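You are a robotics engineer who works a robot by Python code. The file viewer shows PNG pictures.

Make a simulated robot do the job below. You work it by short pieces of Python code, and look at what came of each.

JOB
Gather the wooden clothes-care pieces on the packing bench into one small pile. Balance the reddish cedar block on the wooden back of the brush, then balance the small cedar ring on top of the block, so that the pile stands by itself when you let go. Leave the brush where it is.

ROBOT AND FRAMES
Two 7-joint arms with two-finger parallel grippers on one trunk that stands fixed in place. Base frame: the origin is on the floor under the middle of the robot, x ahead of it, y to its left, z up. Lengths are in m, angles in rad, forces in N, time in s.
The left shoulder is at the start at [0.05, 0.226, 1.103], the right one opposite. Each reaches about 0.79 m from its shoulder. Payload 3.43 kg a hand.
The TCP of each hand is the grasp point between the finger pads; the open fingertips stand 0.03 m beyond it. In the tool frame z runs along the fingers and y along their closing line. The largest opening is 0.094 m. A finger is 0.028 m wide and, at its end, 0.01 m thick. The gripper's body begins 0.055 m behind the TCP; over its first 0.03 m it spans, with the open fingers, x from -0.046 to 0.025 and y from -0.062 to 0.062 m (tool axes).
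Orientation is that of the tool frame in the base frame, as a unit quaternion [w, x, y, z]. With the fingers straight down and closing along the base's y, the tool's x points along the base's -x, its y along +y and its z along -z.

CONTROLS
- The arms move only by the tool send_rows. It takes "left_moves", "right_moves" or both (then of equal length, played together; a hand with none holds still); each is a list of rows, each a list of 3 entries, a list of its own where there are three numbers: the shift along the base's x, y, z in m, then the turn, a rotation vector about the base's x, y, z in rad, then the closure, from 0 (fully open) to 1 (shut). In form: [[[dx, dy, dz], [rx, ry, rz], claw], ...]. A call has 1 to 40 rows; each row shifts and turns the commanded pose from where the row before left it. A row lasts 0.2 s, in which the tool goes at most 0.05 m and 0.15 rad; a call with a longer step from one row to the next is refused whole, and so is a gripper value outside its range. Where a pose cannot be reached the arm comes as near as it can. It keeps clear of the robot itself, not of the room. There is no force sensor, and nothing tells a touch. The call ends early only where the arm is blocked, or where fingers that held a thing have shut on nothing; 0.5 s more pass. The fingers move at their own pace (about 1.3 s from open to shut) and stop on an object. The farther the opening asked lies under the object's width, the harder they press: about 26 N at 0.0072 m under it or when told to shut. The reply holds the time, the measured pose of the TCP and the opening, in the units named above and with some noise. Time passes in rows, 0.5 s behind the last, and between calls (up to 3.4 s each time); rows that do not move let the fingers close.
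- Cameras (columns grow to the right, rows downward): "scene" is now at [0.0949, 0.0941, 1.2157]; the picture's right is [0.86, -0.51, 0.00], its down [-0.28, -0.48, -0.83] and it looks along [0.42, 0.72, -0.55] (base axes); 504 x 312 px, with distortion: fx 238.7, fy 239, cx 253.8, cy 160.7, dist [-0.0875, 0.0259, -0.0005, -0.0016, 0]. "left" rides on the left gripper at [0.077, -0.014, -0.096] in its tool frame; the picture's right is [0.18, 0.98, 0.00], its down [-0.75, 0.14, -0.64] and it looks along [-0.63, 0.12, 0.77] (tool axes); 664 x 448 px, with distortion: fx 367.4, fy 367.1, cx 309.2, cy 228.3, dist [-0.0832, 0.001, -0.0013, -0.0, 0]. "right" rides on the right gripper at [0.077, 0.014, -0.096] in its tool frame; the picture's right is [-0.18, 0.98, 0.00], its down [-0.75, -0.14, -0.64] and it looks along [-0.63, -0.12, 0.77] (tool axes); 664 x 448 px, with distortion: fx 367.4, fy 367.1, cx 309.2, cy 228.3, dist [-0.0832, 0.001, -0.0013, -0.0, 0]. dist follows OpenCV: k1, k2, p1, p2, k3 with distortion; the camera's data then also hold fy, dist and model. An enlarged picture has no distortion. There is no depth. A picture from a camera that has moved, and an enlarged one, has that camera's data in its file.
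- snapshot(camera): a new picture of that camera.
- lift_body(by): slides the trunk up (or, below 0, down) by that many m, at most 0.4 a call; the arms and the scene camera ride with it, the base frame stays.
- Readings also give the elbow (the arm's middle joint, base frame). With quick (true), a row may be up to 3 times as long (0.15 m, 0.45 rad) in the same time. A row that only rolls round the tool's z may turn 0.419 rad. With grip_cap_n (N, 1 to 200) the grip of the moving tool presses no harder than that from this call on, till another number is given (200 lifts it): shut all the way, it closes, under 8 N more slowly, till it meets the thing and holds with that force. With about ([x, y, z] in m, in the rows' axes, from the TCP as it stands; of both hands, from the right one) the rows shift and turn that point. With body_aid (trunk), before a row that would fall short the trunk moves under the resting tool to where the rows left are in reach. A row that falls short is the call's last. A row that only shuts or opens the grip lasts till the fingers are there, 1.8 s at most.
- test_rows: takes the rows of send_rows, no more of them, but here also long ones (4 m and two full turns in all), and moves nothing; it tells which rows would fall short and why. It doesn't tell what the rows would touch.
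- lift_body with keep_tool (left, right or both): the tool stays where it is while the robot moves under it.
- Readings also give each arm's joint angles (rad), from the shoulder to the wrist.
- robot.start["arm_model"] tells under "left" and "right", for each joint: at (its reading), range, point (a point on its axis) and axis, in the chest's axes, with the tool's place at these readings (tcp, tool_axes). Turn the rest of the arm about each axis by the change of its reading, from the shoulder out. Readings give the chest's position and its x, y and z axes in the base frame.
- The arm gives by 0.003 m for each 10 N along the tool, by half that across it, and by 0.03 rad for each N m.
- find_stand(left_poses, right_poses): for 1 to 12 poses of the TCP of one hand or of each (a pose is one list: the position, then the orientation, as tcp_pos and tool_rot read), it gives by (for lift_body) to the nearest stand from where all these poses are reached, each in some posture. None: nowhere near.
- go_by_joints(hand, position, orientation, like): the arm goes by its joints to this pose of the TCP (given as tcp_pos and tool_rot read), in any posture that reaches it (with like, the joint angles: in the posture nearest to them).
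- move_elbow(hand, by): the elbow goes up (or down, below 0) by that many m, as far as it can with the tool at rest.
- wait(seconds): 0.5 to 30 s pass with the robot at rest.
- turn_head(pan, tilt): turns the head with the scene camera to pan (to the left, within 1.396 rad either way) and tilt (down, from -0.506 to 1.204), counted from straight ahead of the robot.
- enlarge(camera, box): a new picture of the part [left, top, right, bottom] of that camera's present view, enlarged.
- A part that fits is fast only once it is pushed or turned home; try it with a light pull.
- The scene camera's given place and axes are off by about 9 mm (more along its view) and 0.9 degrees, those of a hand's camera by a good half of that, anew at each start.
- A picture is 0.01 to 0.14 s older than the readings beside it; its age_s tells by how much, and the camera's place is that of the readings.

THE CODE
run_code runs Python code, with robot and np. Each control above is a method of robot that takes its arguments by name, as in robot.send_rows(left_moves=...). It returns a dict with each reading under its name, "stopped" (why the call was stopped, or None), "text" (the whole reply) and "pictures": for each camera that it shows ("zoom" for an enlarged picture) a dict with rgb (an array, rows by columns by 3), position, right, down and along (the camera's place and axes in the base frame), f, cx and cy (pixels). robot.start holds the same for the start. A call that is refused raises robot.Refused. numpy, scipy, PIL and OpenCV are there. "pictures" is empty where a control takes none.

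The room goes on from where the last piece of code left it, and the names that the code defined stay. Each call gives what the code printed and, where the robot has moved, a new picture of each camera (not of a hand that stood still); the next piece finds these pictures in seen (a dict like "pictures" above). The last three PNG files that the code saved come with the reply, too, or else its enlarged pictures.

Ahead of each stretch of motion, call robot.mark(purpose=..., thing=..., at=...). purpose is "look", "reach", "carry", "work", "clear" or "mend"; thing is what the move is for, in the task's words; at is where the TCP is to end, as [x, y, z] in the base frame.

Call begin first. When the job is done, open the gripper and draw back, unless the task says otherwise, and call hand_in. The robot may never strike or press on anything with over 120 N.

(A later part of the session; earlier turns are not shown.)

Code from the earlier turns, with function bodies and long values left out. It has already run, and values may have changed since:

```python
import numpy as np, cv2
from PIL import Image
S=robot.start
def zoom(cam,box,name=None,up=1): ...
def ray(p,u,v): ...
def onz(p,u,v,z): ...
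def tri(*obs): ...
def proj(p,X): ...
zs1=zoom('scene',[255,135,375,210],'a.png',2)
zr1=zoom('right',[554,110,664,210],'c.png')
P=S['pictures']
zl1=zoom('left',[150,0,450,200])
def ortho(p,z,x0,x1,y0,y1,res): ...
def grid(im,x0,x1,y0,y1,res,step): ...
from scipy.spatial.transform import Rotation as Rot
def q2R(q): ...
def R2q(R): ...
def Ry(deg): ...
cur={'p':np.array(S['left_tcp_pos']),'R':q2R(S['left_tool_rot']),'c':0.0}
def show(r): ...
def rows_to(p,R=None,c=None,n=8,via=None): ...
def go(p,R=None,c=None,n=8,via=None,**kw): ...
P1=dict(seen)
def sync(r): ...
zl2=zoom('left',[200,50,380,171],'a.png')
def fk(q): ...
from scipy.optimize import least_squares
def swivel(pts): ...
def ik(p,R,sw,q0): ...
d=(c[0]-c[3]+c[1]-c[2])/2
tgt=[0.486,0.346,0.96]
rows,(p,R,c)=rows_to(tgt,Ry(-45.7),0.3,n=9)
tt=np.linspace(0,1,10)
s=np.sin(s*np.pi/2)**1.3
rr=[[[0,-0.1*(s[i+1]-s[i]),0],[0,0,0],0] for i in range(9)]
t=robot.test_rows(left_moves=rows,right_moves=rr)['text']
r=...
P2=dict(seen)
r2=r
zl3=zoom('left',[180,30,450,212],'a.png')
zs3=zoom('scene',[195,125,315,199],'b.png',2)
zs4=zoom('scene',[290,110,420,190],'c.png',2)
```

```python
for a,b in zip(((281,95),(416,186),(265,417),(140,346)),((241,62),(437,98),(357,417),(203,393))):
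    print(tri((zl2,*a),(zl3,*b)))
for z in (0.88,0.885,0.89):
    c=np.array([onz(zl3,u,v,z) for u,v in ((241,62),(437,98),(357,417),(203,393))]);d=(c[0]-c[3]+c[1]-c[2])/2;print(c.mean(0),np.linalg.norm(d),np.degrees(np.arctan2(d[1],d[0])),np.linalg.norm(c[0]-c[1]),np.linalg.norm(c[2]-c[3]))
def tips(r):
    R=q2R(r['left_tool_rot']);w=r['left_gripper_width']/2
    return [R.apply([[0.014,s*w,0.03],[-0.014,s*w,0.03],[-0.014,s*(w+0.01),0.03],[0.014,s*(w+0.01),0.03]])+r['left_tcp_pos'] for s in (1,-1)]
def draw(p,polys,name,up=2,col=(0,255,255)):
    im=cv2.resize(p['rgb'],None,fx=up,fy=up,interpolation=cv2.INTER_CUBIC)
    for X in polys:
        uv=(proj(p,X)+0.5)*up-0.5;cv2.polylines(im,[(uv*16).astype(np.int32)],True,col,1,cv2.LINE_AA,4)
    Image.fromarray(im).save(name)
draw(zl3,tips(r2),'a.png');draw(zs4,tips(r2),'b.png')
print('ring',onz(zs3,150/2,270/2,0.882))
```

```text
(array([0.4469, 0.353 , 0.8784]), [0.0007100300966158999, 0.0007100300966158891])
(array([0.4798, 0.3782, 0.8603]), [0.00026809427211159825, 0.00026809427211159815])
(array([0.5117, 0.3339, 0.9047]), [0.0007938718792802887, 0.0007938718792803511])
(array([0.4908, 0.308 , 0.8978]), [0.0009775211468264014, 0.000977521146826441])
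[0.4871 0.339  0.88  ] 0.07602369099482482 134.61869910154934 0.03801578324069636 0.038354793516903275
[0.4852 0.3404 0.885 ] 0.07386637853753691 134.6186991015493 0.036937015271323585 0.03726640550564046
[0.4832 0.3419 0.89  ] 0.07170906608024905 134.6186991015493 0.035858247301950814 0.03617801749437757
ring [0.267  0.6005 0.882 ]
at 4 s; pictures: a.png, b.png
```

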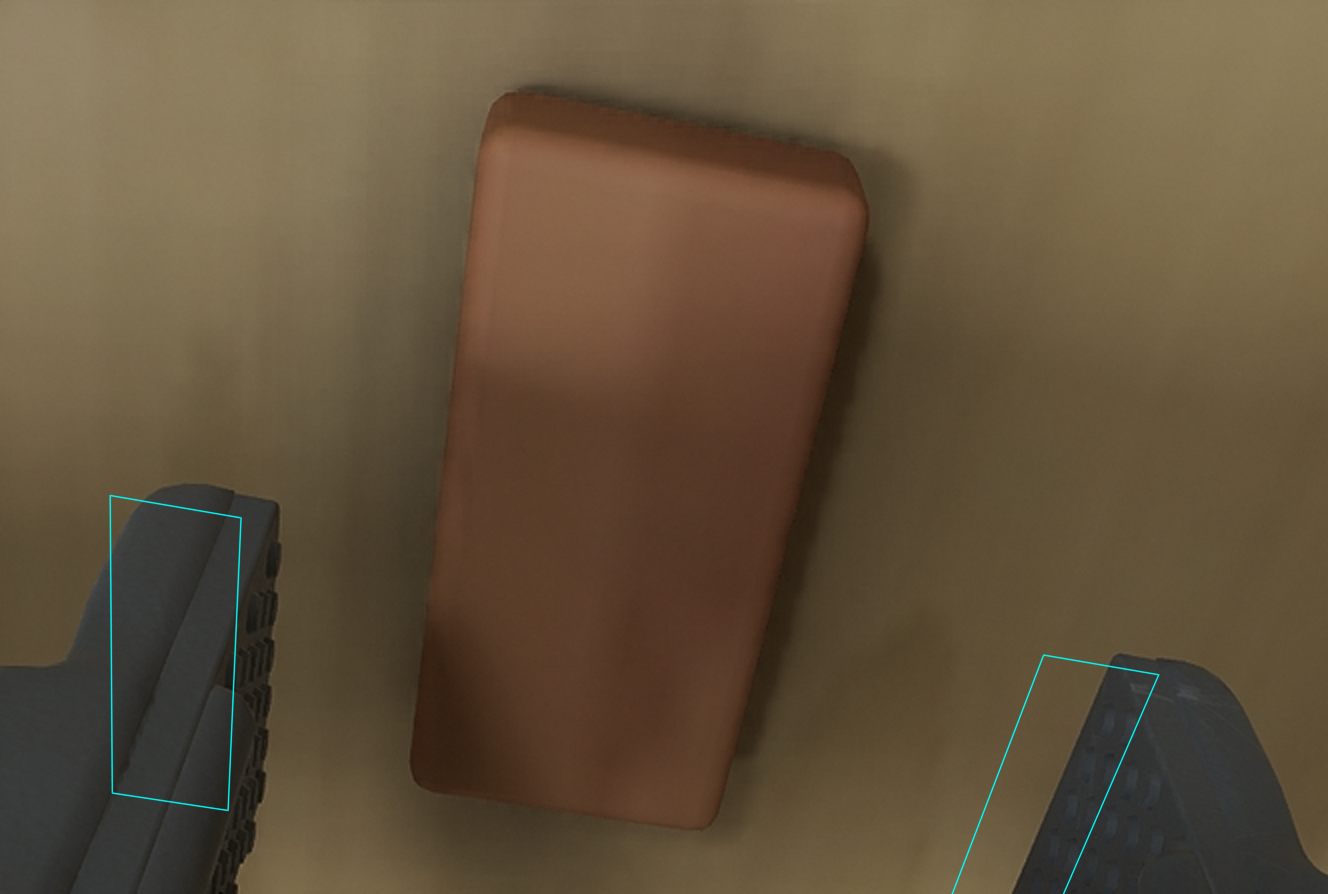

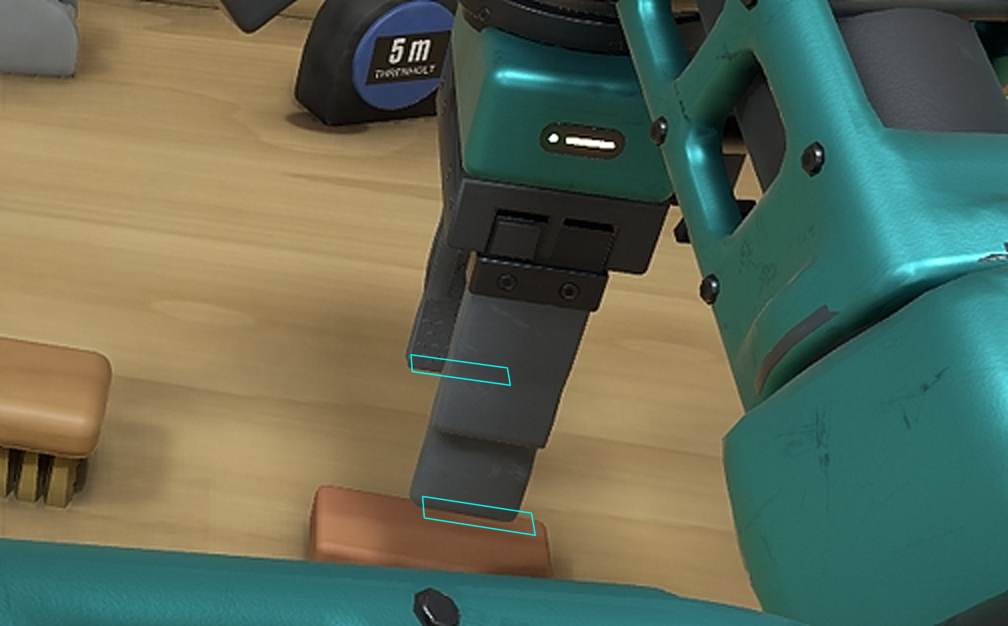

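```python
def outline(p,seed,thr=None,bg=None):
    im=cv2.GaussianBlur(p['rgb'].astype('f4'),(0,0),0.9);ra=(im[...,0]+1)/(im[...,1]+1)
    if thr is None: thr=(np.median(ra[seed[1]-8:seed[1]+8,seed[0]-8:seed[0]+8])+np.median(ra[bg[1]-8:bg[1]+8,bg[0]-8:bg[0]+8]))/2
    m=cv2.morphologyEx((ra>thr).astype('u1'),cv2.MORPH_OPEN,np.ones((5,5),'u1'))
    n,l=cv2.connectedComponents(m);m=(l==l[seed[1],seed[0]]).astype('u1')
    m4=(cv2.GaussianBlur(cv2.resize(m.astype('f4'),None,fx=4,fy=4),(0,0),4)>0.5).astype('u1')
    c=max(cv2.findContours(m4,cv2.RETR_EXTERNAL,cv2.CHAIN_APPROX_NONE)[0],key=len)[:,0]
    return ((c+0.5)/4-0.5)[::max(1,len(c)//60)]
O={'b_l3':(zl3,outline(zl3,(320,150),bg=(170,150))),'b_l2':(zl2,outline(zl2,(260,220),bg=(150,200))),
   'b_s1':(zs1,outline(zs1,(380,185),bg=(380,130))),'b_r1':(zr1,outline(zr1,(520,250),bg=(400,150))),
   'r_l1':(zl1,outline(zl1,(350,220),bg=(420,300))),'r_s3':(zs3,outline(zs3,(350,135),bg=(350,80)))}
ims=[]
for k,(p,c) in O.items():
    im=np.zeros((448,664,3),'u1');im[:p['rgb'].shape[0],:p['rgb'].shape[1]]=p['rgb']
    for u,v in c: cv2.circle(im,(int(round(u)),int(round(v))),1,(0,255,255),-1)
    ims.append(im)
Image.fromarray(np.vstack([np.hstack(ims[i:i+2]) for i in (0,2,4)])).save('a.png')
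```

```text
at 4 s; pictures: a.png
```

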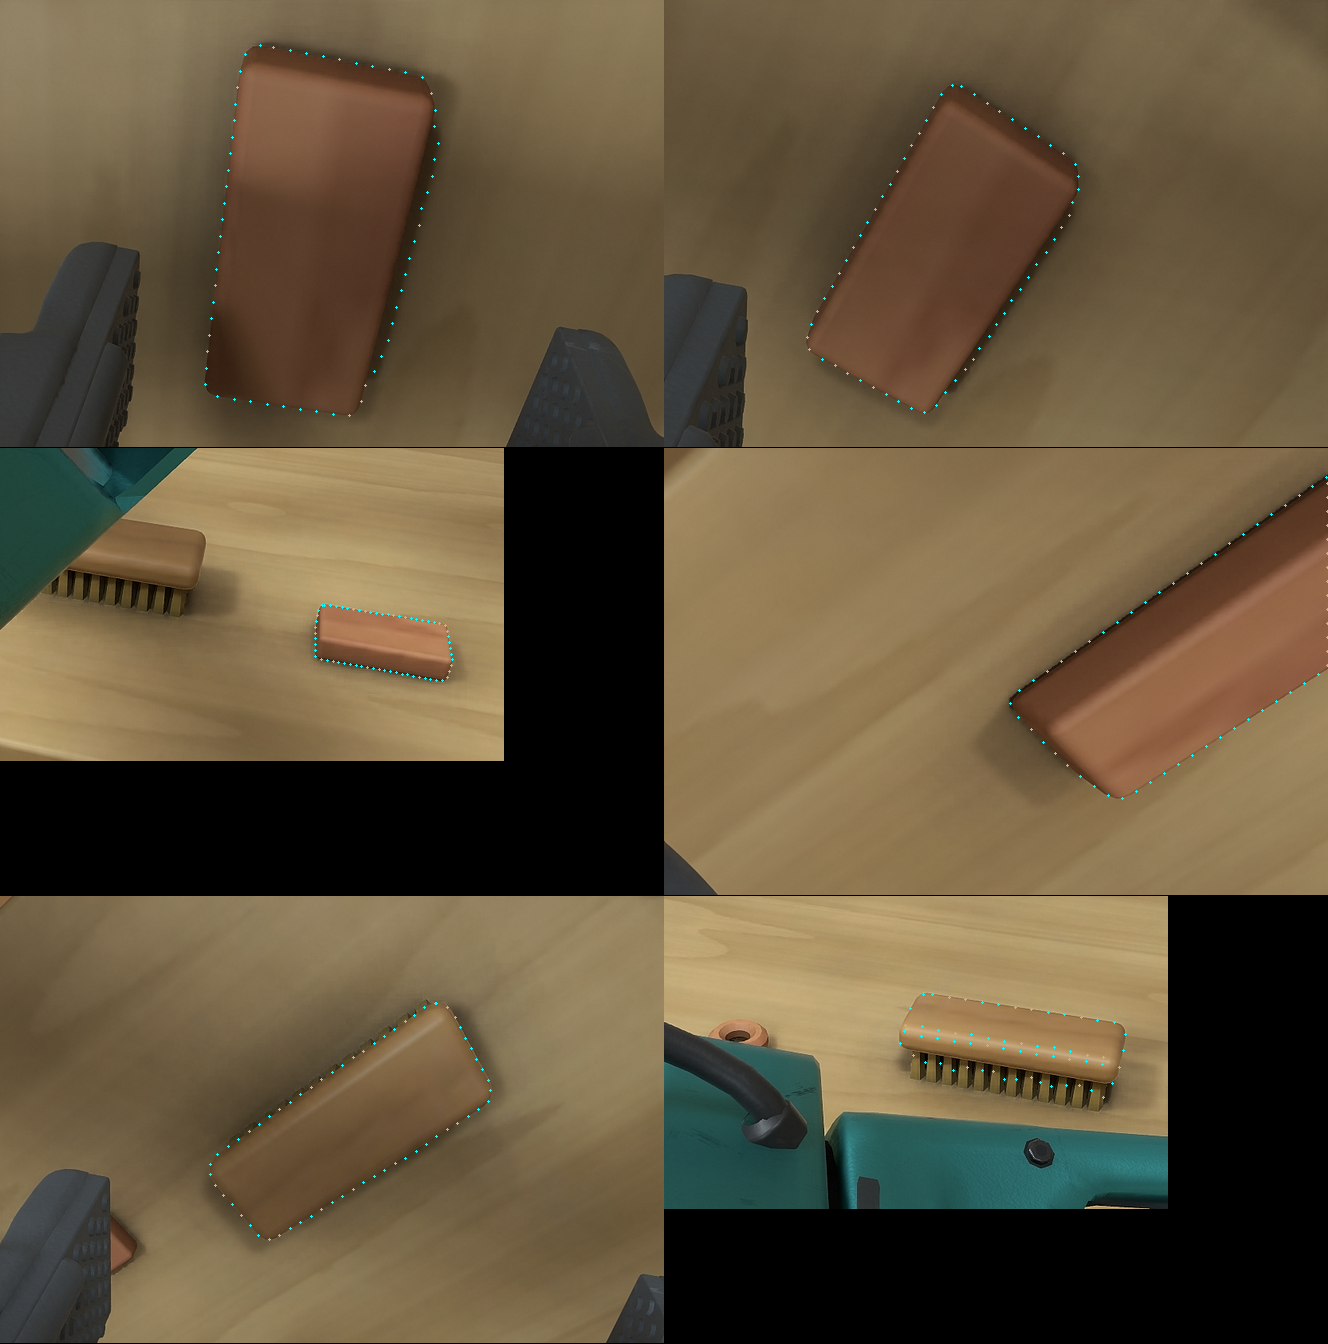

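```python
def lin(a,b,n): return np.linspace(a,b,n)
c=O['b_l3'][1];c=c[~((c[:,0]>355)&(c[:,1]>112)&(c[:,1]<410))];bl3=np.vstack([c,lin((433,114),(358,407),12)])
c=O['b_l2'][1];c=c[~((c[:,0]>268)&(c[:,1]>194))];bl2=np.vstack([c,lin((411,196),(268,408),12)])
c=O['b_r1'][1];br1=c[c[:,0]<655]
rs3=np.array([(530,195),(700,222),(900,252),(921,268),(923,285),(913,335),(905,362),(885,374),(700,342),(490,307),(472,290),(472,265),(490,232),(508,203)])/2-0.25
SIL=[('blk','left',zl3,bl3,'p2'),('blk','left',zl2,bl2,'p1'),('blk','scene',zs1,O['b_s1'][1],'s0'),('blk','right',zr1,br1,'r0'),
     ('blk','left',zl1,np.array([(114,323),(135,346),(136,354),(128,366),(114,375)]),'p0'),
     ('brs','left',zl1,O['r_l1'][1],'p0'),('brs','scene',zs3,rs3,'s2'),
     ('brs','left',P1['left'],np.array([(353,5),(375,24),(394,39),(403,41),(420,22),(436,2)]),'p1'),
     ('blk','scene',zs4,np.array([(310,540),(315,495),(330,487),(400,497),(540,520),(550,560)])/2-0.25,'s2')]
def corr(p,e):
    M=np.array([p['right'],p['down'],p['along']]).T;M2=M@Rot.from_rotvec(e[3:]).as_matrix()
    q=dict(p);q.update(position=p['position']+M@e[:3],right=M2[:,0],down=M2[:,1],along=M2[:,2]);return q
def nrm(p,uv):
    uv=np.array(uv,float);f=p['f'];fy=p.get('fy',f)
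    if p.get('dist') is not None:
        return cv2.undistortPoints(uv[:,None],np.array([[f,0,p['cx']],[0,fy,p['cy']],[0,0,1]]),np.array(p['dist'],float))[:,0]
    return (uv-[p['cx'],p['cy']])/[f,fy]
SG=np.array([(a,b,c) for a in(-1,1) for b in(-1,1) for c in(-1,1)])
TH=np.linspace(0,2*np.pi,1440,endpoint=False)
def silres(p,uv,cen,Rm,half,rad):
    xy=nrm(p,uv);M=np.array([p['right'],p['down'],p['along']])
    V=((SG*(np.array(half)-rad))@Rm.T+cen-p['position'])@M.T
    d=np.c_[xy,np.ones(len(xy))];d/=np.linalg.norm(d,axis=1)[:,None]
    a=np.cross(d,[0,1,0]);a/=np.linalg.norm(a,axis=1)[:,None];b=np.cross(d,a)
    Q=np.stack([a@V.T,b@V.T],-1) # n,8,2
    E=np.stack([Q[:,4]-Q[:,0],Q[:,2]-Q[:,0],Q[:,1]-Q[:,0]],1);N=np.stack([E[...,1],-E[...,0]],-1)
    N=np.concatenate([N,-N,Q],1);N/=np.linalg.norm(N,axis=2)[...,None]+1e-12
    return np.einsum('nkd,nvd->nkv',N,Q).min(2).max(1)-rad
def Rz(a): return Rot.from_rotvec([0,0,a]).as_matrix()
# finger features: cam, pic, reading, (sx, sy, extra y), uv, sigma px, pose id
FF=[('left',zl3,r2,(1,-1,0),(139.5,251),2,None),('left',zl3,r2,(1,1,0),(556.5,327),2,None),
    ('left',P2['left'],r2,(-1,1,0),(389,216),1.2,None),('left',P['left'],S,(1,-1,0),(195,123),1.2,None),('left',P['left'],S,(1,1,0),(444,168),1.2,None),('left',P['left'],S,(-1,1,0),(419,218),1.2,None),
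    ('scene',zs4,r2,(1,1,0),(202.5,183.5),1.5,'s2'),('scene',zs4,r2,(1,-1,0.008),(204.5,252.5),2,'s2'),('scene',zs4,r2,(-1,-1,0.008),(257.5,261.5),2,'s2'),
    ('right',P['right'],S,(1,1,0),(439,122),1.5,None),('right',P['right'],S,(1,-1,0),(194,164),1.5,None),('right',P['right'],S,(-1,-1,0),(217,216),1.5,None)]
def fit(extra=None,x0e=()):
    ids=sorted({s[4] for s in SIL}|{f[6] for f in FF if f[6]})
    def unpack(x):
        E={'scene':x[0:6],'left':x[6:12],'right':x[12:18]};zb=x[18];b=x[19:26];s=x[26:34];fg=x[34:37]
        D={k:x[37+6*i:43+6*i] for i,k in enumerate(ids)};D[None]=np.zeros(6);return E,zb,b,s,fg,D,x[37+6*len(ids):]
    def f(x):
        E,zb,b,s,fg,D,xe=unpack(x);o=[E['scene']/[.005,.005,.008,.009,.009,.009],E['left']/[.003,.003,.004,.005,.005,.005],E['right']/[.003,.003,.004,.005,.005,.005],(fg-[.0135,0.0005,.03])/[.001,.001,.0007]]
        for k in ids:o.append(D[k]/[.0005,.0005,.0005,.001,.001,.001])
        for ob,cam,p,uv,k in SIL:
            q=corr(p,E[cam]+D[k]);w=1/0.0004*min(1,np.sqrt(14/len(uv)))
            if ob=='blk':o.append(w*silres(q,uv,[b[0],b[1],zb+b[5]/2],Rz(b[2]),b[3:6]/2,b[6]))
            elif ob=='brs':o.append(0.6*w*silres(q,uv,[s[0],s[1],s[7]-s[5]/2],Rz(s[2]),s[3:6]/2,s[6]))
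            else:o.append(w*extra(ob,q,uv,zb,b,s,xe))
        for cam,p,rd,(sx,sy,ey),uv,sg,k in FF:
            h='right' if cam=='right' else 'left'
            X=q2R(rd[h+'_tool_rot']).apply([sx*fg[0],sy*(rd[h+'_gripper_width']/2+fg[1]+ey),fg[2]])
            if cam=='scene':X=X+rd[h+'_tcp_pos']
            else:X=X+p['position']-q2R(rd[h+'_tool_rot']).apply([0.077,-0.014 if h=='left' else 0.014,-0.096])
            o.append((proj(corr(p,E[cam]+D[k]),X)[0]-uv)/sg)
        return np.concatenate(o)
    x0=np.r_[np.zeros(18),0.872,0.483,0.342,2.35,.07,.035,.016,.002,.373,.478,2.35,.13,.046,.018,.006,.91,.0135,0.0005,.03,np.zeros(6*len(ids)),x0e]
    so=least_squares(f,x0,x_scale=0.003,loss='soft_l1',f_scale=1.5);sd=np.sqrt(np.diag(np.linalg.pinv(so.jac.T@so.jac)))
    U=unpack(so.x);V=unpack(sd);print('cost',so.cost,len(so.fun))
    for n,a,b in zip(('E','zb','blk','brs','fg','D','xe'),U,V):
        if n!='D':print(n,a,'\n   +-',b)
    return U
U=fit()
```

```text
cost 19.628075386680322 393
E {'scene': array([-0.0049, -0.    , -0.0317, -0.0077, -0.0084, -0.0151]), 'left': array([-0.0035, -0.0008,  0.003 , -0.0048, -0.0004, -0.0055]), 'right': array([-0.0034,  0.0011, -0.0003,  0.0007,  0.0015, -0.001 ])} 
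   +- {'scene': array([0.0039, 0.0037, 0.0026, 0.0063, 0.0068, 0.0041]), 'left': array([0.0005, 0.0007, 0.0013, 0.003 , 0.0028, 0.0034]), 'right': array([0.0007, 0.0008, 0.0014, 0.0038, 0.0031, 0.0026])}
zb 0.8792337241919872 
   +- 0.0011977554725140544
blk [0.4807 0.339  2.3516 0.0701 0.0349 0.0166 0.0031] 
   +- [0.0007 0.0005 0.0048 0.0005 0.0003 0.0007 0.0007]
brs [0.3745 0.4732 2.3468 0.1291 0.0479 0.0126 0.0077 0.9166] 
   +- [0.0009 0.0007 0.0061 0.0007 0.0007 0.0036 0.0011 0.0022]
fg [0.0134 0.0007 0.03  ] 
   +- [0.0002 0.0004 0.0007]
xe [] 
   +- []
at 4 s; pictures: none, as the robot has not moved
```

```python
E=U[0]
def masked(p):
    q=dict(corr(p,E['left']));im=p['rgb'].astype('f4');g=np.log(im.mean(2)+1)
    ra=im[...,0]/(im[...,1]+1);rb=im[...,0]/(im[...,2]+1)
    m=((ra>1.05)&(ra<1.27)&(rb>1.35)).astype('u1');m=cv2.erode(cv2.morphologyEx(m,cv2.MORPH_CLOSE,np.ones((3,3),'u1')),np.ones((13,13),'u1'))
    q['rgb']=np.dstack([np.log(im[...,0]+1)-np.log(im[...,2]+1),m.astype('f4'),g]);return q
Ms=[masked(p['left']) for p in (P,P1,P2)]
Bx=(0.40,0.72,0.15,0.6,0.001)
for z in np.arange(0.866,0.892,0.002):
    Os=[ortho(m,z,*Bx) for m in Ms];H=[]
    for o in Os:
        m=cv2.erode((o[...,1]>0.99).astype('u1'),np.ones((15,15),'u1'))>0
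        H.append((cv2.GaussianBlur(o[...,2],(0,0),1)-cv2.GaussianBlur(o[...,2],(0,0),3),m))
    print(round(z,3),[round(float(np.corrcoef(H[i][0][H[i][1]&H[j][1]],H[j][0][H[i][1]&H[j][1]])[0,1]),3) for i,j in((0,1),(0,2),(1,2))])
sync(r2);cur['c']=0.3
rows,_=rows_to([0.4807,0.339,0.913],Ry(-45.4),0.4,n=6)
print(robot.test_rows(left_moves=rows+[[[0,0,0.06],[0,0,0],0.4],[[-0.106,0.134,0],[0,0,0],0.4]])['text'])
```

```text
0.866 [0.118, -0.121, 0.373]
0.868 [0.128, -0.169, 0.438]
0.87 [0.139, -0.193, 0.518]
0.872 [0.154, -0.204, 0.608]
0.874 [0.17, -0.186, 0.701]
0.876 [0.185, -0.128, 0.771]
0.878 [0.197, -0.019, 0.803]
0.88 [0.207, 0.184, 0.785]
0.882 [0.217, 0.442, 0.723]
0.884 [0.225, 0.643, 0.632]
0.886 [0.233, 0.687, 0.54]
0.888 [0.238, 0.527, 0.443]
0.89 [0.246, 0.274, 0.357]
0.892 [0.255, 0.04, 0.186]
every row is in reach
at 4 s; pictures: scene
```

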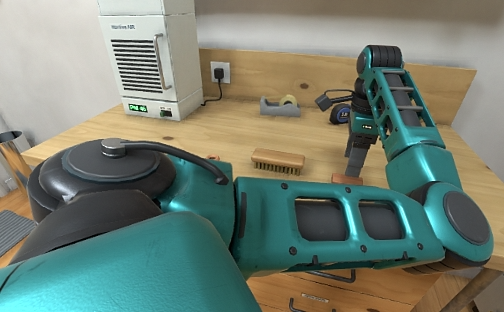

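```python
robot.mark(purpose='reach',thing='reddish cedar block',at=[0.4807,0.339,0.914])
r3=go([0.4807,0.339,0.914],Ry(-45.4),0.4,n=6);P3=r3['pictures']
zl4=zoom('left',[170,60,470,262],'a.png')
zs5=zoom('scene',[290,125,420,205],'b.png',2)
```

```text
{'stopped': None, 'time_s': 6.2, 'left_tcp_pos': [0.4843, 0.3388, 0.9143], 'left_tool_rot': [-0.001, 0.385, 0.923, 0.001], 'left_gripper_width': 0.0558, 'left_joint angles': [1.171, -0.415, 1.0, 1.588, 1.953, 1.951, 1.356], 'left_elbow': [0.317, 0.1179, 1.0009], 'chest position': [0.0002, 0.0008, 1.1013]}
at 6 s; pictures: scene, left, a.png, b.png
```

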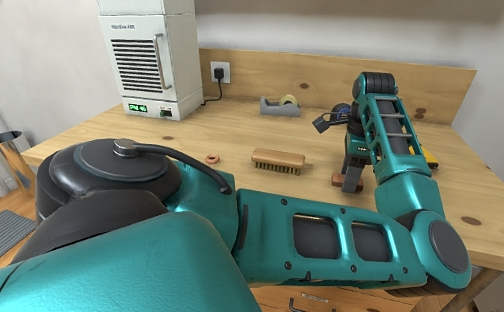

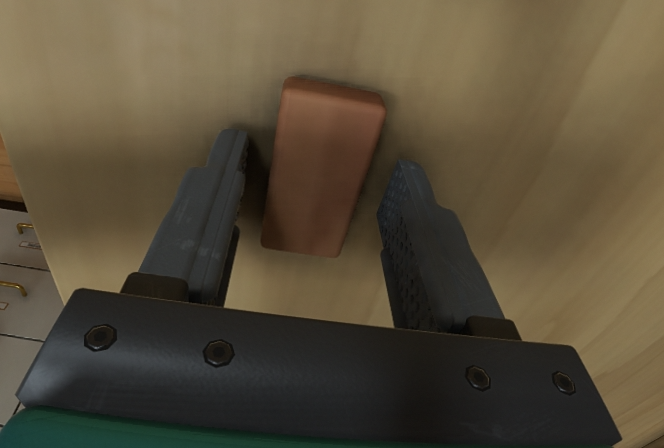

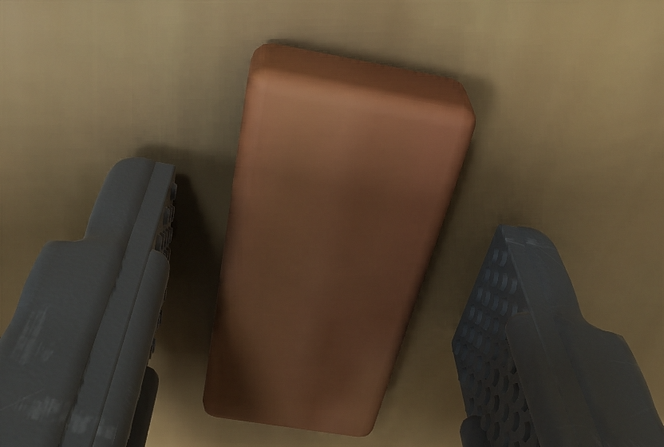

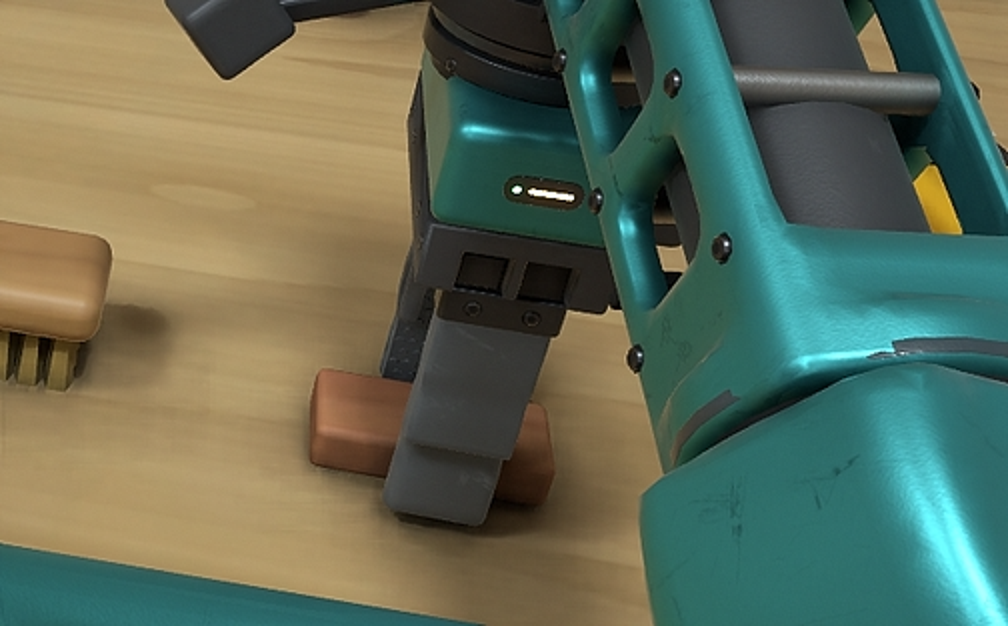

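```python
print(r3['text'])
zs6=zoom('scene',[195,125,315,199],'b.png',2)
zs7=zoom('scene',[171,133,255,185],'c.png',2)
c=outline(zl4,(340,200),bg=(520,130));SIL.append(('blk','left',zl4,c,'p3'))
im=zl4['rgb'].copy()
for u,v in c: cv2.circle(im,(int(round(u)),int(round(v))),1,(0,255,255),-1)
Image.fromarray(im).save('a.png')
FF+=[('left',zl4,r3,(1,-1,0),(176,165),2,None),('left',zl4,r3,(1,1,0),(499,225),2,None),('left',zl4,r3,(-1,1,0),(452,343),2,None),
     ('scene',zs5,r3,(1,-1,0.008),(381/2,512/2),2,'s3'),('scene',zs5,r3,(-1,-1,0.008),(484/2,529/2),2,'s3')]
SIL.append(('blk','scene',zs5,np.array([(310,420),(315,378),(330,369),(375,376),(538,401),(550,430),(555,470),(548,497),(535,505),(500,500),(380,475),(320,466),(310,455)])/2-0.25,'s3'))
U=fit()
print(zl4['position'],P3['left']['position'],zs5['position'],zs4['position'])
```

```text
time_s: 6.2
left_tcp_pos: [0.4843, 0.3388, 0.9143]
left_tool_rot: [-0.001, 0.385, 0.923, 0.001]
left_gripper_width: 0.0558
left_joint angles: [1.171, -0.415, 1.0, 1.588, 1.953, 1.951, 1.356]
left_elbow: [0.317, 0.1179, 1.0009]
right_tcp_pos: [0.3452, -0.0774, 1.0865]
right_tool_rot: [0.0, 0.0, 1.0, 0.0]
right_gripper_width: 0.0936
right_joint angles: [2.066, 0.536, -1.531, 1.936, -1.065, 1.684, -1.703]
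right_elbow: [0.2875, -0.3616, 1.2343]
left joints allow a turn about the tool's z of: [4.363, -1.571]
trunk travel left (down, up): [-0.13, 0.136]
chest position: [0.0002, 0.0008, 1.1013]
chest axes: [[1.0, 0.0, 0.0], [0.0, 1.0, 0.0], [0.0, 0.0, 1.0]]
head pan, tilt: [1.042, 0.583]
cost 31.38034843869894 489
E {'scene': array([-0.0035, -0.0001, -0.0317, -0.0077, -0.0106, -0.0164]), 'left': array([-0.0035, -0.0011,  0.0025, -0.0072,  0.0005, -0.0066]), 'right': array([-0.0034,  0.001 , -0.0006, -0.    ,  0.0016, -0.0002])} 
   +- {'scene': array([0.0037, 0.0036, 0.0024, 0.0062, 0.0064, 0.0038]), 'left': array([0.0004, 0.0006, 0.0011, 0.0027, 0.0024, 0.0031]), 'right': array([0.0006, 0.0008, 0.0013, 0.0037, 0.0029, 0.0025])}
zb 0.8797030331591386 
   +- 0.0010617118675098228
blk [0.481  0.3391 2.3527 0.0701 0.035  0.0165 0.0032] 
   +- [0.0006 0.0004 0.0042 0.0004 0.0003 0.0006 0.0006]
brs [0.3747 0.4733 2.3482 0.1291 0.0479 0.0127 0.0078 0.9168] 
   +- [0.0008 0.0006 0.006  0.0007 0.0007 0.0036 0.0011 0.0022]
fg [0.0135 0.0008 0.03  ] 
   +- [0.0002 0.0003 0.0007]
xe [] 
   +- []
Traceback (most recent call last):
  File "code17", line 12, in <module>
    print(zl4['position'],P3['left']['position'],zs5['position'],zs4['position'])
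                          ~~^^^^^^^^
KeyError: 'left'
at 6 s; pictures: b.png, c.png, a.png
```

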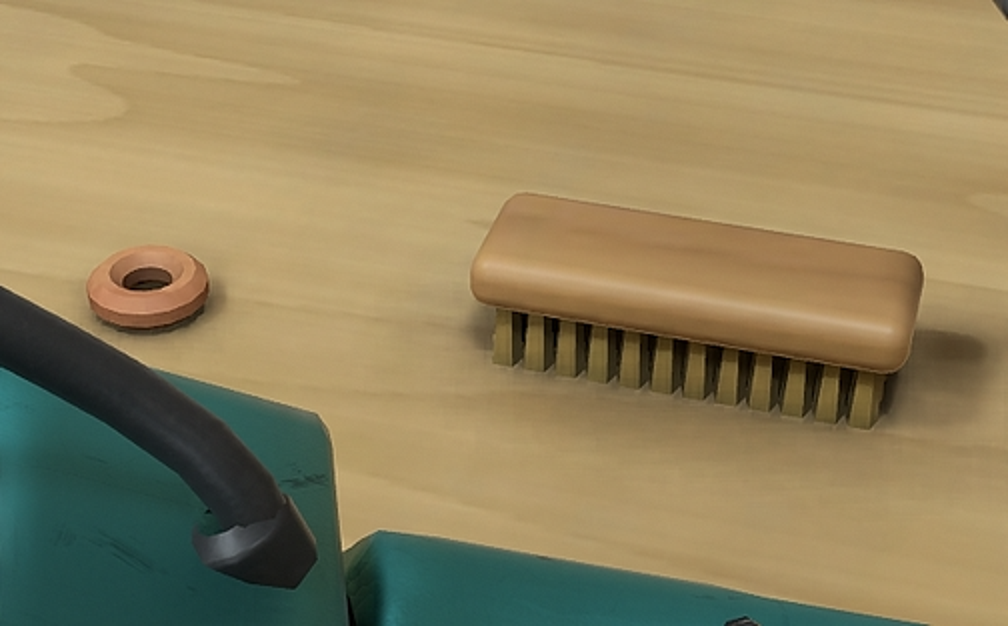

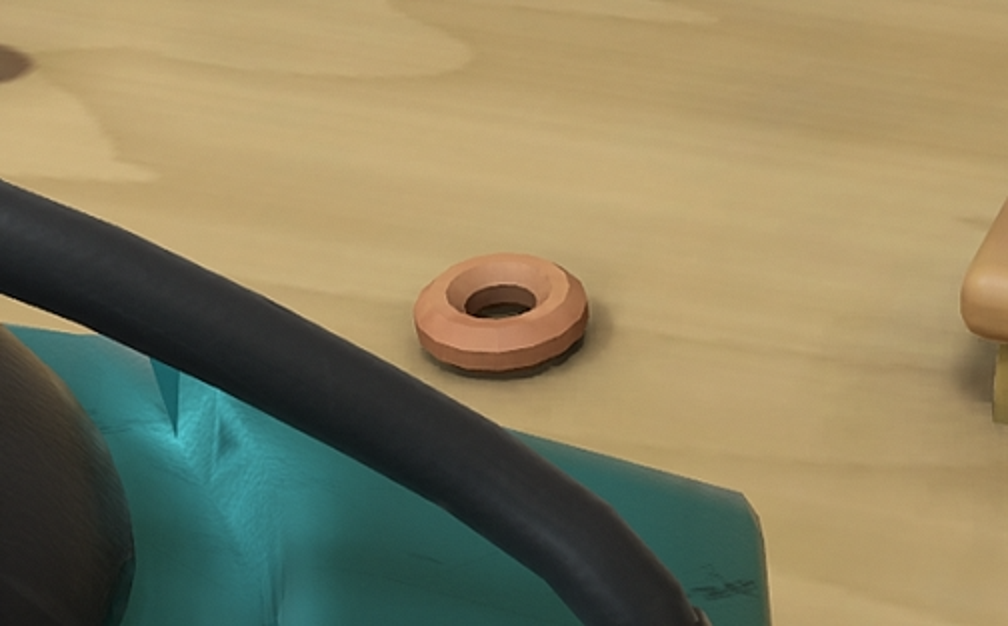

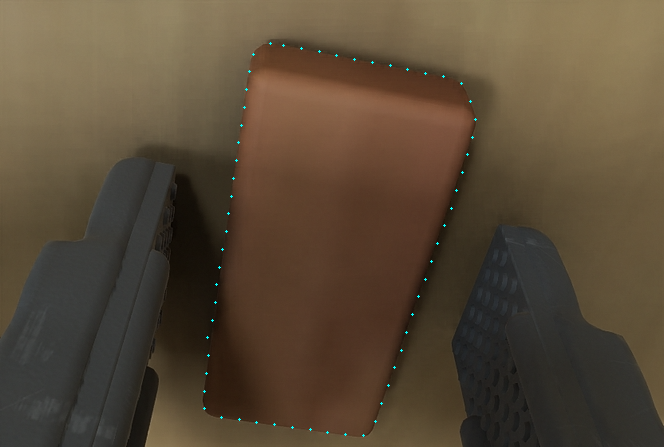

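```python
P3=dict(seen)
robot.mark(purpose='reach',thing='reddish cedar block',at=[0.4843,0.3388,0.914])
r4=robot.send_rows(left_moves=[[[0,0,0],[0,0,0],1.0]],grip_cap_n=14);show(r4);cur['c']=1.0
zl5=zoom('left',[170,60,470,262],'a.png')
```

```text
{'stopped': None, 'time_s': 7.8, 'left_tcp_pos': [0.4843, 0.3389, 0.9143], 'left_tool_rot': [-0.001, 0.385, 0.923, 0.001], 'left_gripper_width': 0.0343, 'left_joint angles': [1.171, -0.415, 1.0, 1.588, 1.953, 1.951, 1.358], 'left_elbow': [0.3173, 0.1205, 1.0019], 'chest position': [0.0002, 0.0008, 1.1013]}
at 8 s; pictures: scene, left, a.png
```

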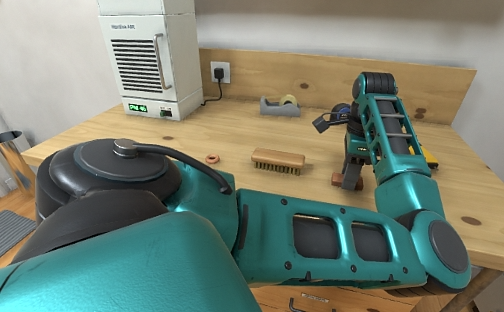

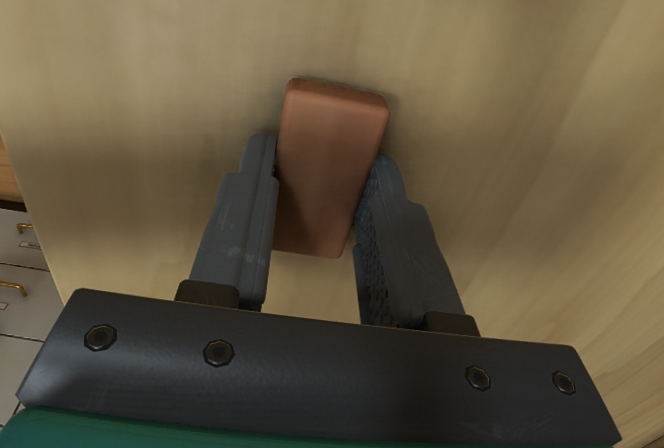

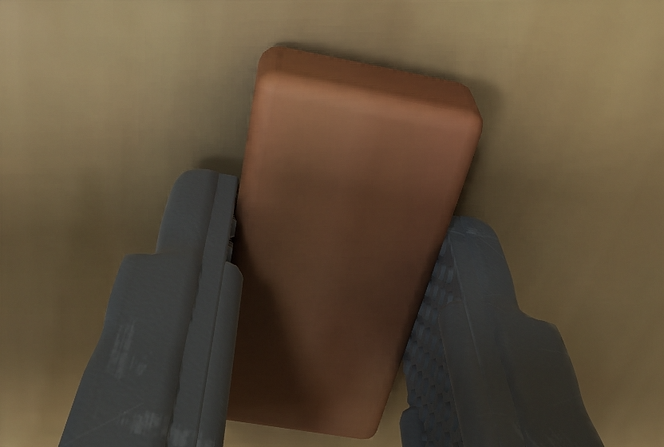

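```python
cur.update(p=np.array([0.4835,0.340,0.914]),R=q2R(r4['left_tool_rot']))
cur['R']=Ry(-45.3)
tgt=[0.3763,0.4716,0.967];via=[[0.484,0.34,1.01],[0.40,0.443,1.005]]
rows,_=rows_to(tgt,Ry(-45.4),1.0,n=12,via=via)
t=robot.test_rows(left_moves=rows)['text'];print(t)
if t.startswith('every row'):
    robot.mark(purpose='carry',thing='reddish cedar block',at=[0.3763,0.4716,0.952])
    r5=go(tgt,Ry(-45.4),1.0,n=12,via=via);print(r5['text'])
    zl6=zoom('left',[100,0,560,310],'a.png')
    zs8=zoom('scene',[225,110,335,180],'b.png',2)
```

```text
every row is in reach
{'stopped': None, 'time_s': 10.7, 'left_tcp_pos': [0.3762, 0.473, 0.9666], 'left_tool_rot': [-0.001, 0.385, 0.923, 0.001], 'left_gripper_width': 0.0343, 'left_joint angles': [1.536, -0.201, 1.361, 1.761, 1.564, 1.773, 0.794], 'left_elbow': [0.3518, 0.1857, 1.0968], 'chest position': [0.0002, 0.0008, 1.1012]}
time_s: 10.7
left_tcp_pos: [0.3762, 0.473, 0.9666]
left_tool_rot: [-0.001, 0.385, 0.923, 0.001]
left_gripper_width: 0.0343
left_joint angles: [1.536, -0.201, 1.361, 1.761, 1.564, 1.773, 0.794]
left_elbow: [0.3518, 0.1857, 1.0968]
right_tcp_pos: [0.3452, -0.0774, 1.0864]
right_tool_rot: [0.0, 0.0, 1.0, 0.0]
right_gripper_width: 0.0936
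right_joint angles: [2.066, 0.536, -1.531, 1.936, -1.065, 1.684, -1.703]
right_elbow: [0.2875, -0.3616, 1.2343]
left joints allow a turn about the tool's z of: [3.84, -2.094]
trunk travel left (down, up): [-0.13, 0.136]
chest position: [0.0002, 0.0008, 1.1012]
chest axes: [[1.0, 0.0, 0.0], [0.0, 1.0, 0.0], [0.0, 0.0, 1.0]]
head pan, tilt: [1.042, 0.583]
at 11 s; pictures: scene, left, a.png, b.png
```

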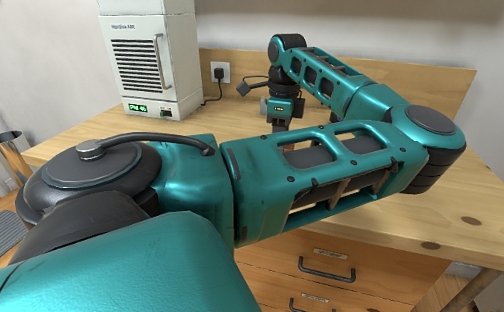

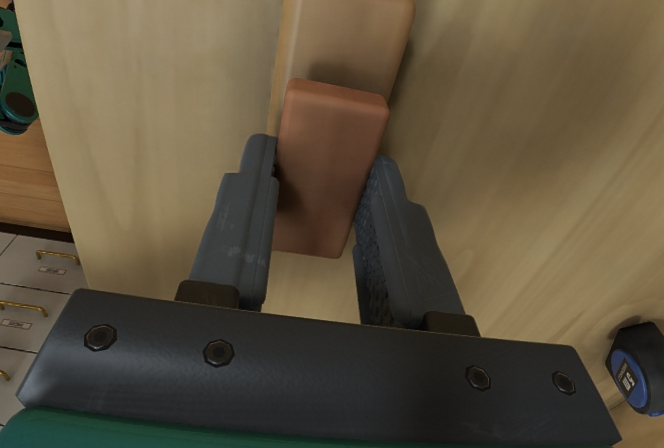

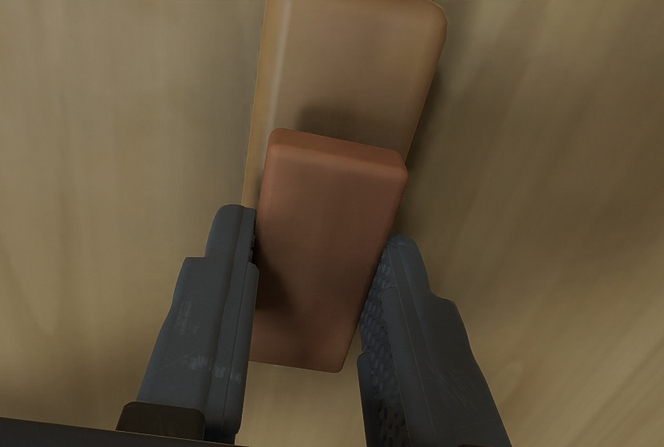

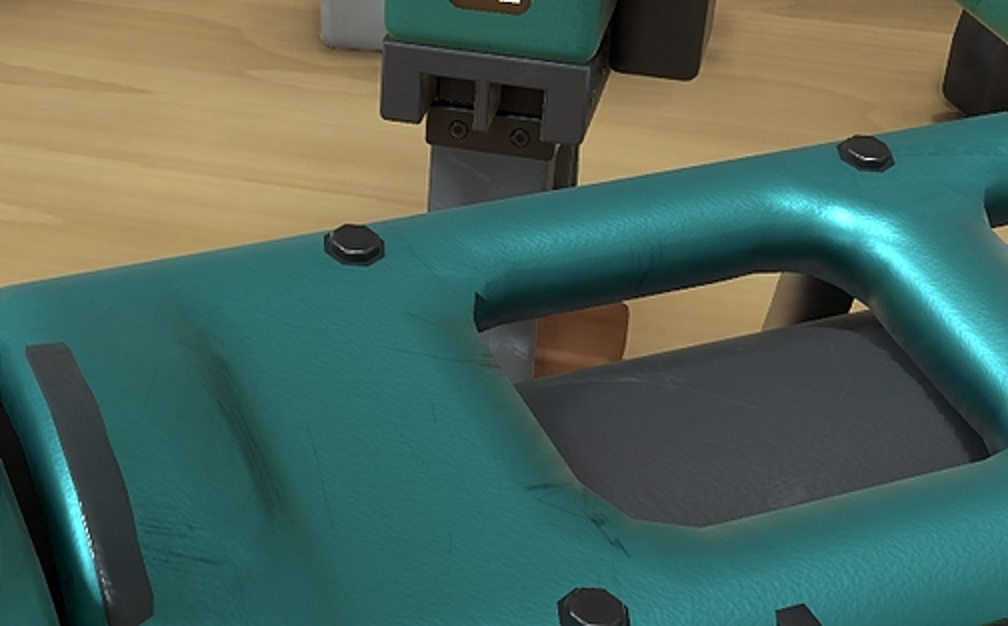

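```python
P5=dict(seen)
SIL.append(('brs','left',zl6,np.array([(266,5),(260,60),(251,130),(243,200),(432,2),(444,12),(447,28),(432,85),(413,143)]),'p5'))
SIL.append(('brs','scene',zs1,np.array([(260,143),(385,163),(408,175),(412,195),(402,245),(392,275),(375,283),(250,263),(150,245)])/2-0.25,'s0'))
U=fit();E,zb,b,s,fg,D,_=U
def boxp(cen,yaw,half):
    return [(np.array([[1,1,k],[1,-1,k],[-1,-1,k],[-1,1,k]])*half)@Rz(yaw).T+cen for k in (1,-1)]
draw(corr(zl6,E['left']),boxp([s[0],s[1],s[7]-s[5]/2],s[2],s[3:6]/2),'a.png')
q=corr(zs6,E['scene']);draw(q,boxp([s[0],s[1],s[7]-s[5]/2],s[2],s[3:6]/2),'b.png',3)
for uv in ((510,367),(870,430),(688,397)):
    X=onz(q,uv[0]/2,uv[1]/2,zb);print(Rz(s[2]).T@(X-[s[0],s[1],0]))
q=corr(zs7,E['scene'])
a=onz(q,414/2,316/2,zb+0.006);b_=onz(q,589/2,308/2,zb+0.006);print((a+b_)/2,np.linalg.norm(a-b_))
```

```text
cost 33.33603482379913 513
E {'scene': array([-0.0038, -0.0001, -0.0317, -0.0081, -0.0102, -0.0173]), 'left': array([-0.0035, -0.0012,  0.0025, -0.0077,  0.0003, -0.0056]), 'right': array([-0.0034,  0.001 , -0.0006, -0.0001,  0.0017, -0.0001])} 
   +- {'scene': array([0.0036, 0.0036, 0.0022, 0.0062, 0.0062, 0.0036]), 'left': array([0.0004, 0.0006, 0.0011, 0.0026, 0.0024, 0.0028]), 'right': array([0.0006, 0.0008, 0.0013, 0.0037, 0.0029, 0.0025])}
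zb 0.879699493727774 
   +- 0.00103453757484538
blk [0.4811 0.3392 2.3523 0.0701 0.035  0.0165 0.0032] 
   +- [0.0005 0.0004 0.0041 0.0004 0.0003 0.0006 0.0006]
brs [0.3751 0.4734 2.3479 0.1293 0.0478 0.0187 0.0078 0.9193] 
   +- [0.0006 0.0005 0.005  0.0006 0.0005 0.001  0.0009 0.0013]
fg [0.0135 0.0007 0.03  ] 
   +- [0.0002 0.0003 0.0007]
xe [] 
   +- []
[0.0515 0.0189 0.8797]
[-0.0574  0.0186  0.8797]
[-0.0033  0.0182  0.8797]
[0.2426 0.5821 0.8857] 0.03837799617288746
at 11 s; pictures: a.png, b.png
```

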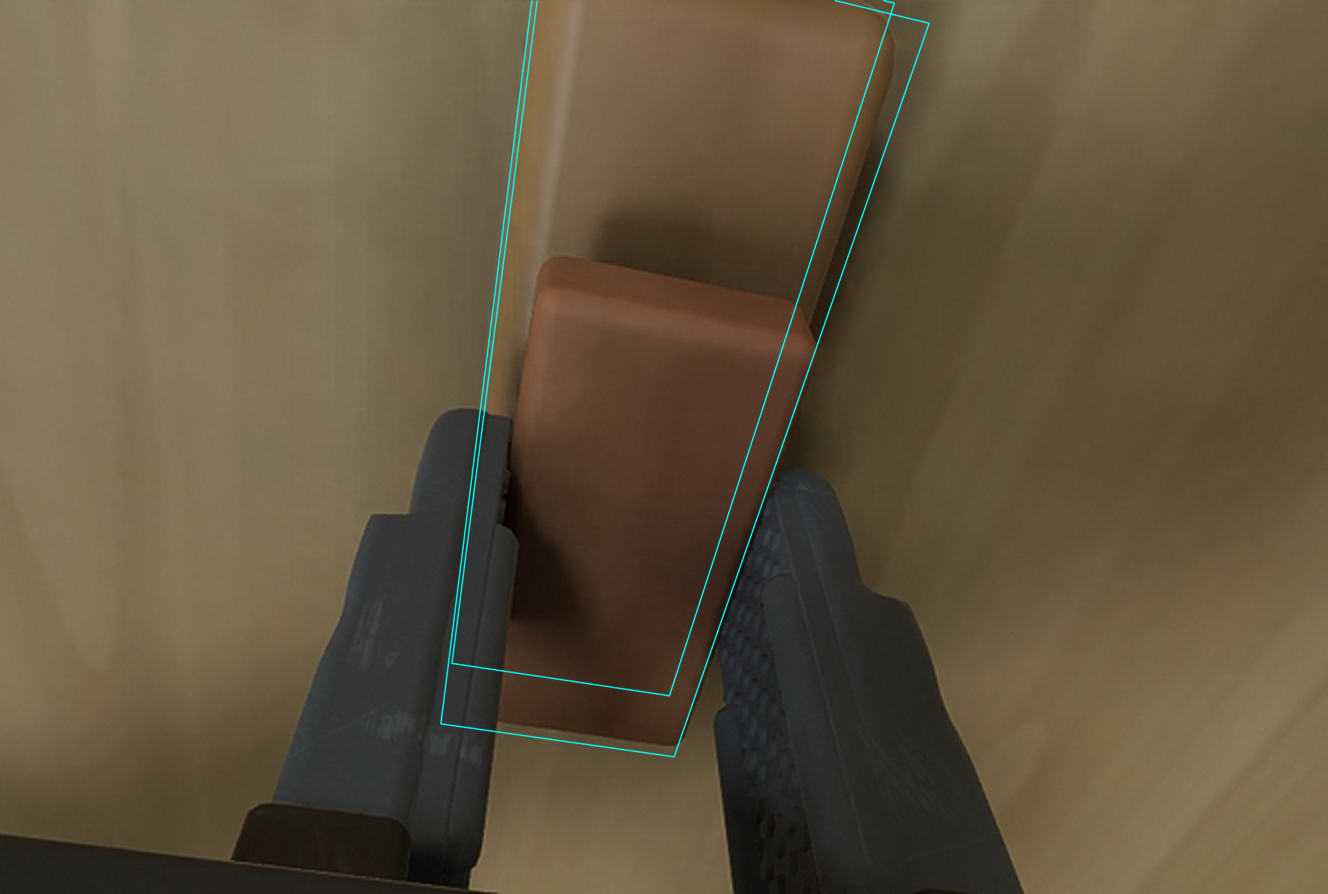

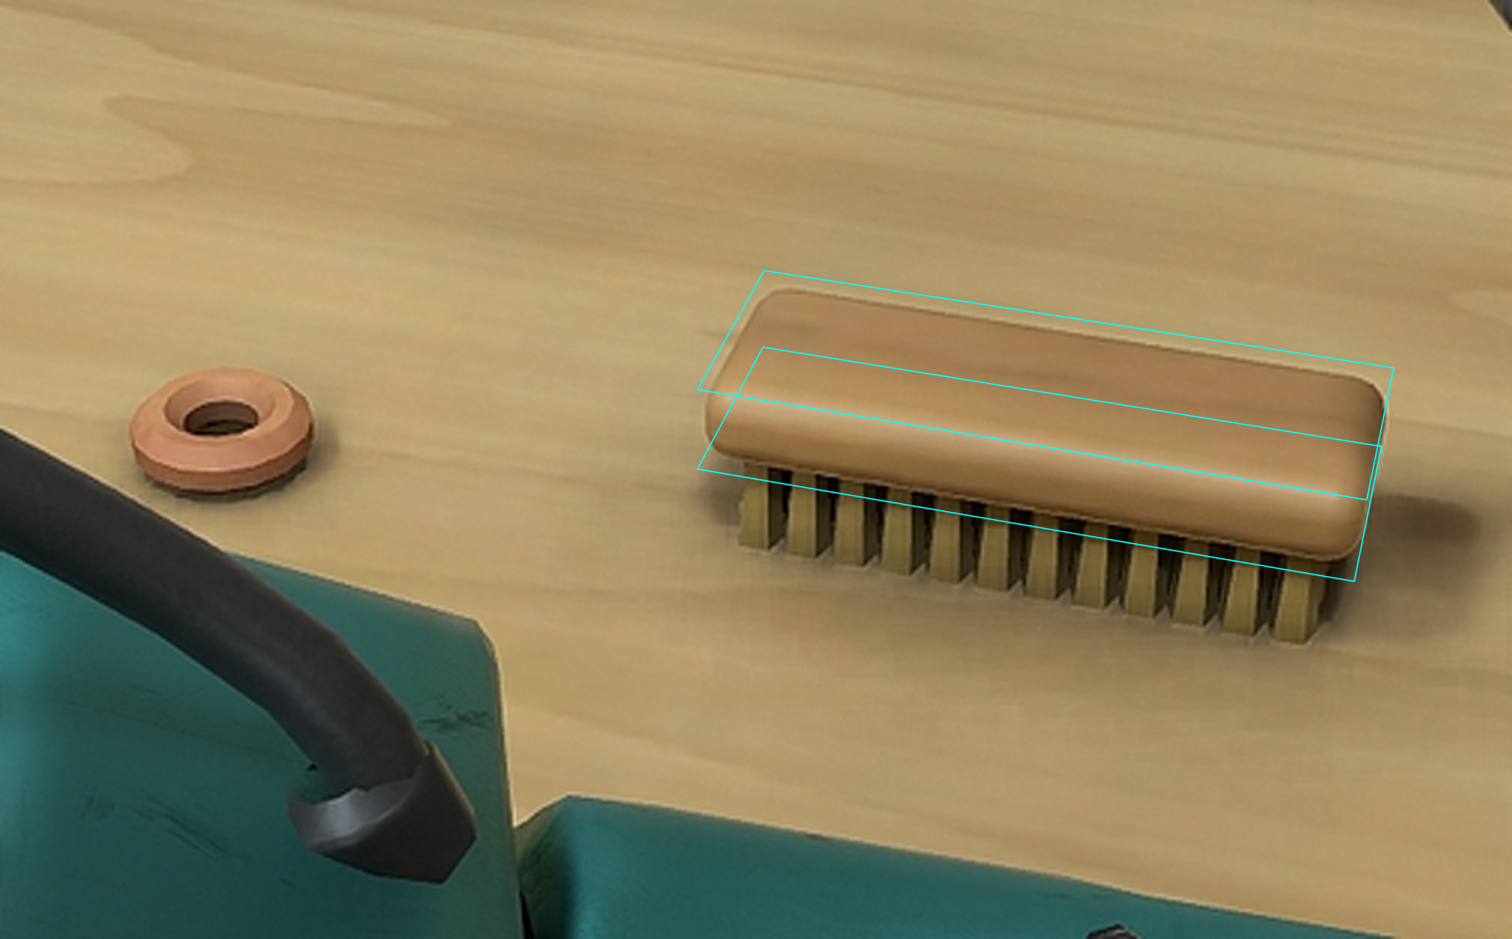

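```python
cur['p']=np.array(r5['left_tcp_pos'])
robot.mark(purpose='carry',thing='reddish cedar block',at=[0.3765,0.472,0.953])
r6=go([0.3765,0.472,0.953],n=5)
zl7=zoom('left',[100,0,560,310],'a.png')
zl8=zoom('left',[170,60,470,262],'b.png')
```

```text
{'stopped': None, 'time_s': 12.1, 'left_tcp_pos': [0.3759, 0.473, 0.9523], 'left_tool_rot': [-0.001, 0.385, 0.923, 0.001], 'left_gripper_width': 0.0343, 'left_joint angles': [1.515, -0.206, 1.382, 1.765, 1.588, 1.752, 0.798], 'left_elbow': [0.3501, 0.1823, 1.0897], 'chest position': [0.0002, 0.0008, 1.1012]}
at 12 s; pictures: scene, left, a.png, b.png
```

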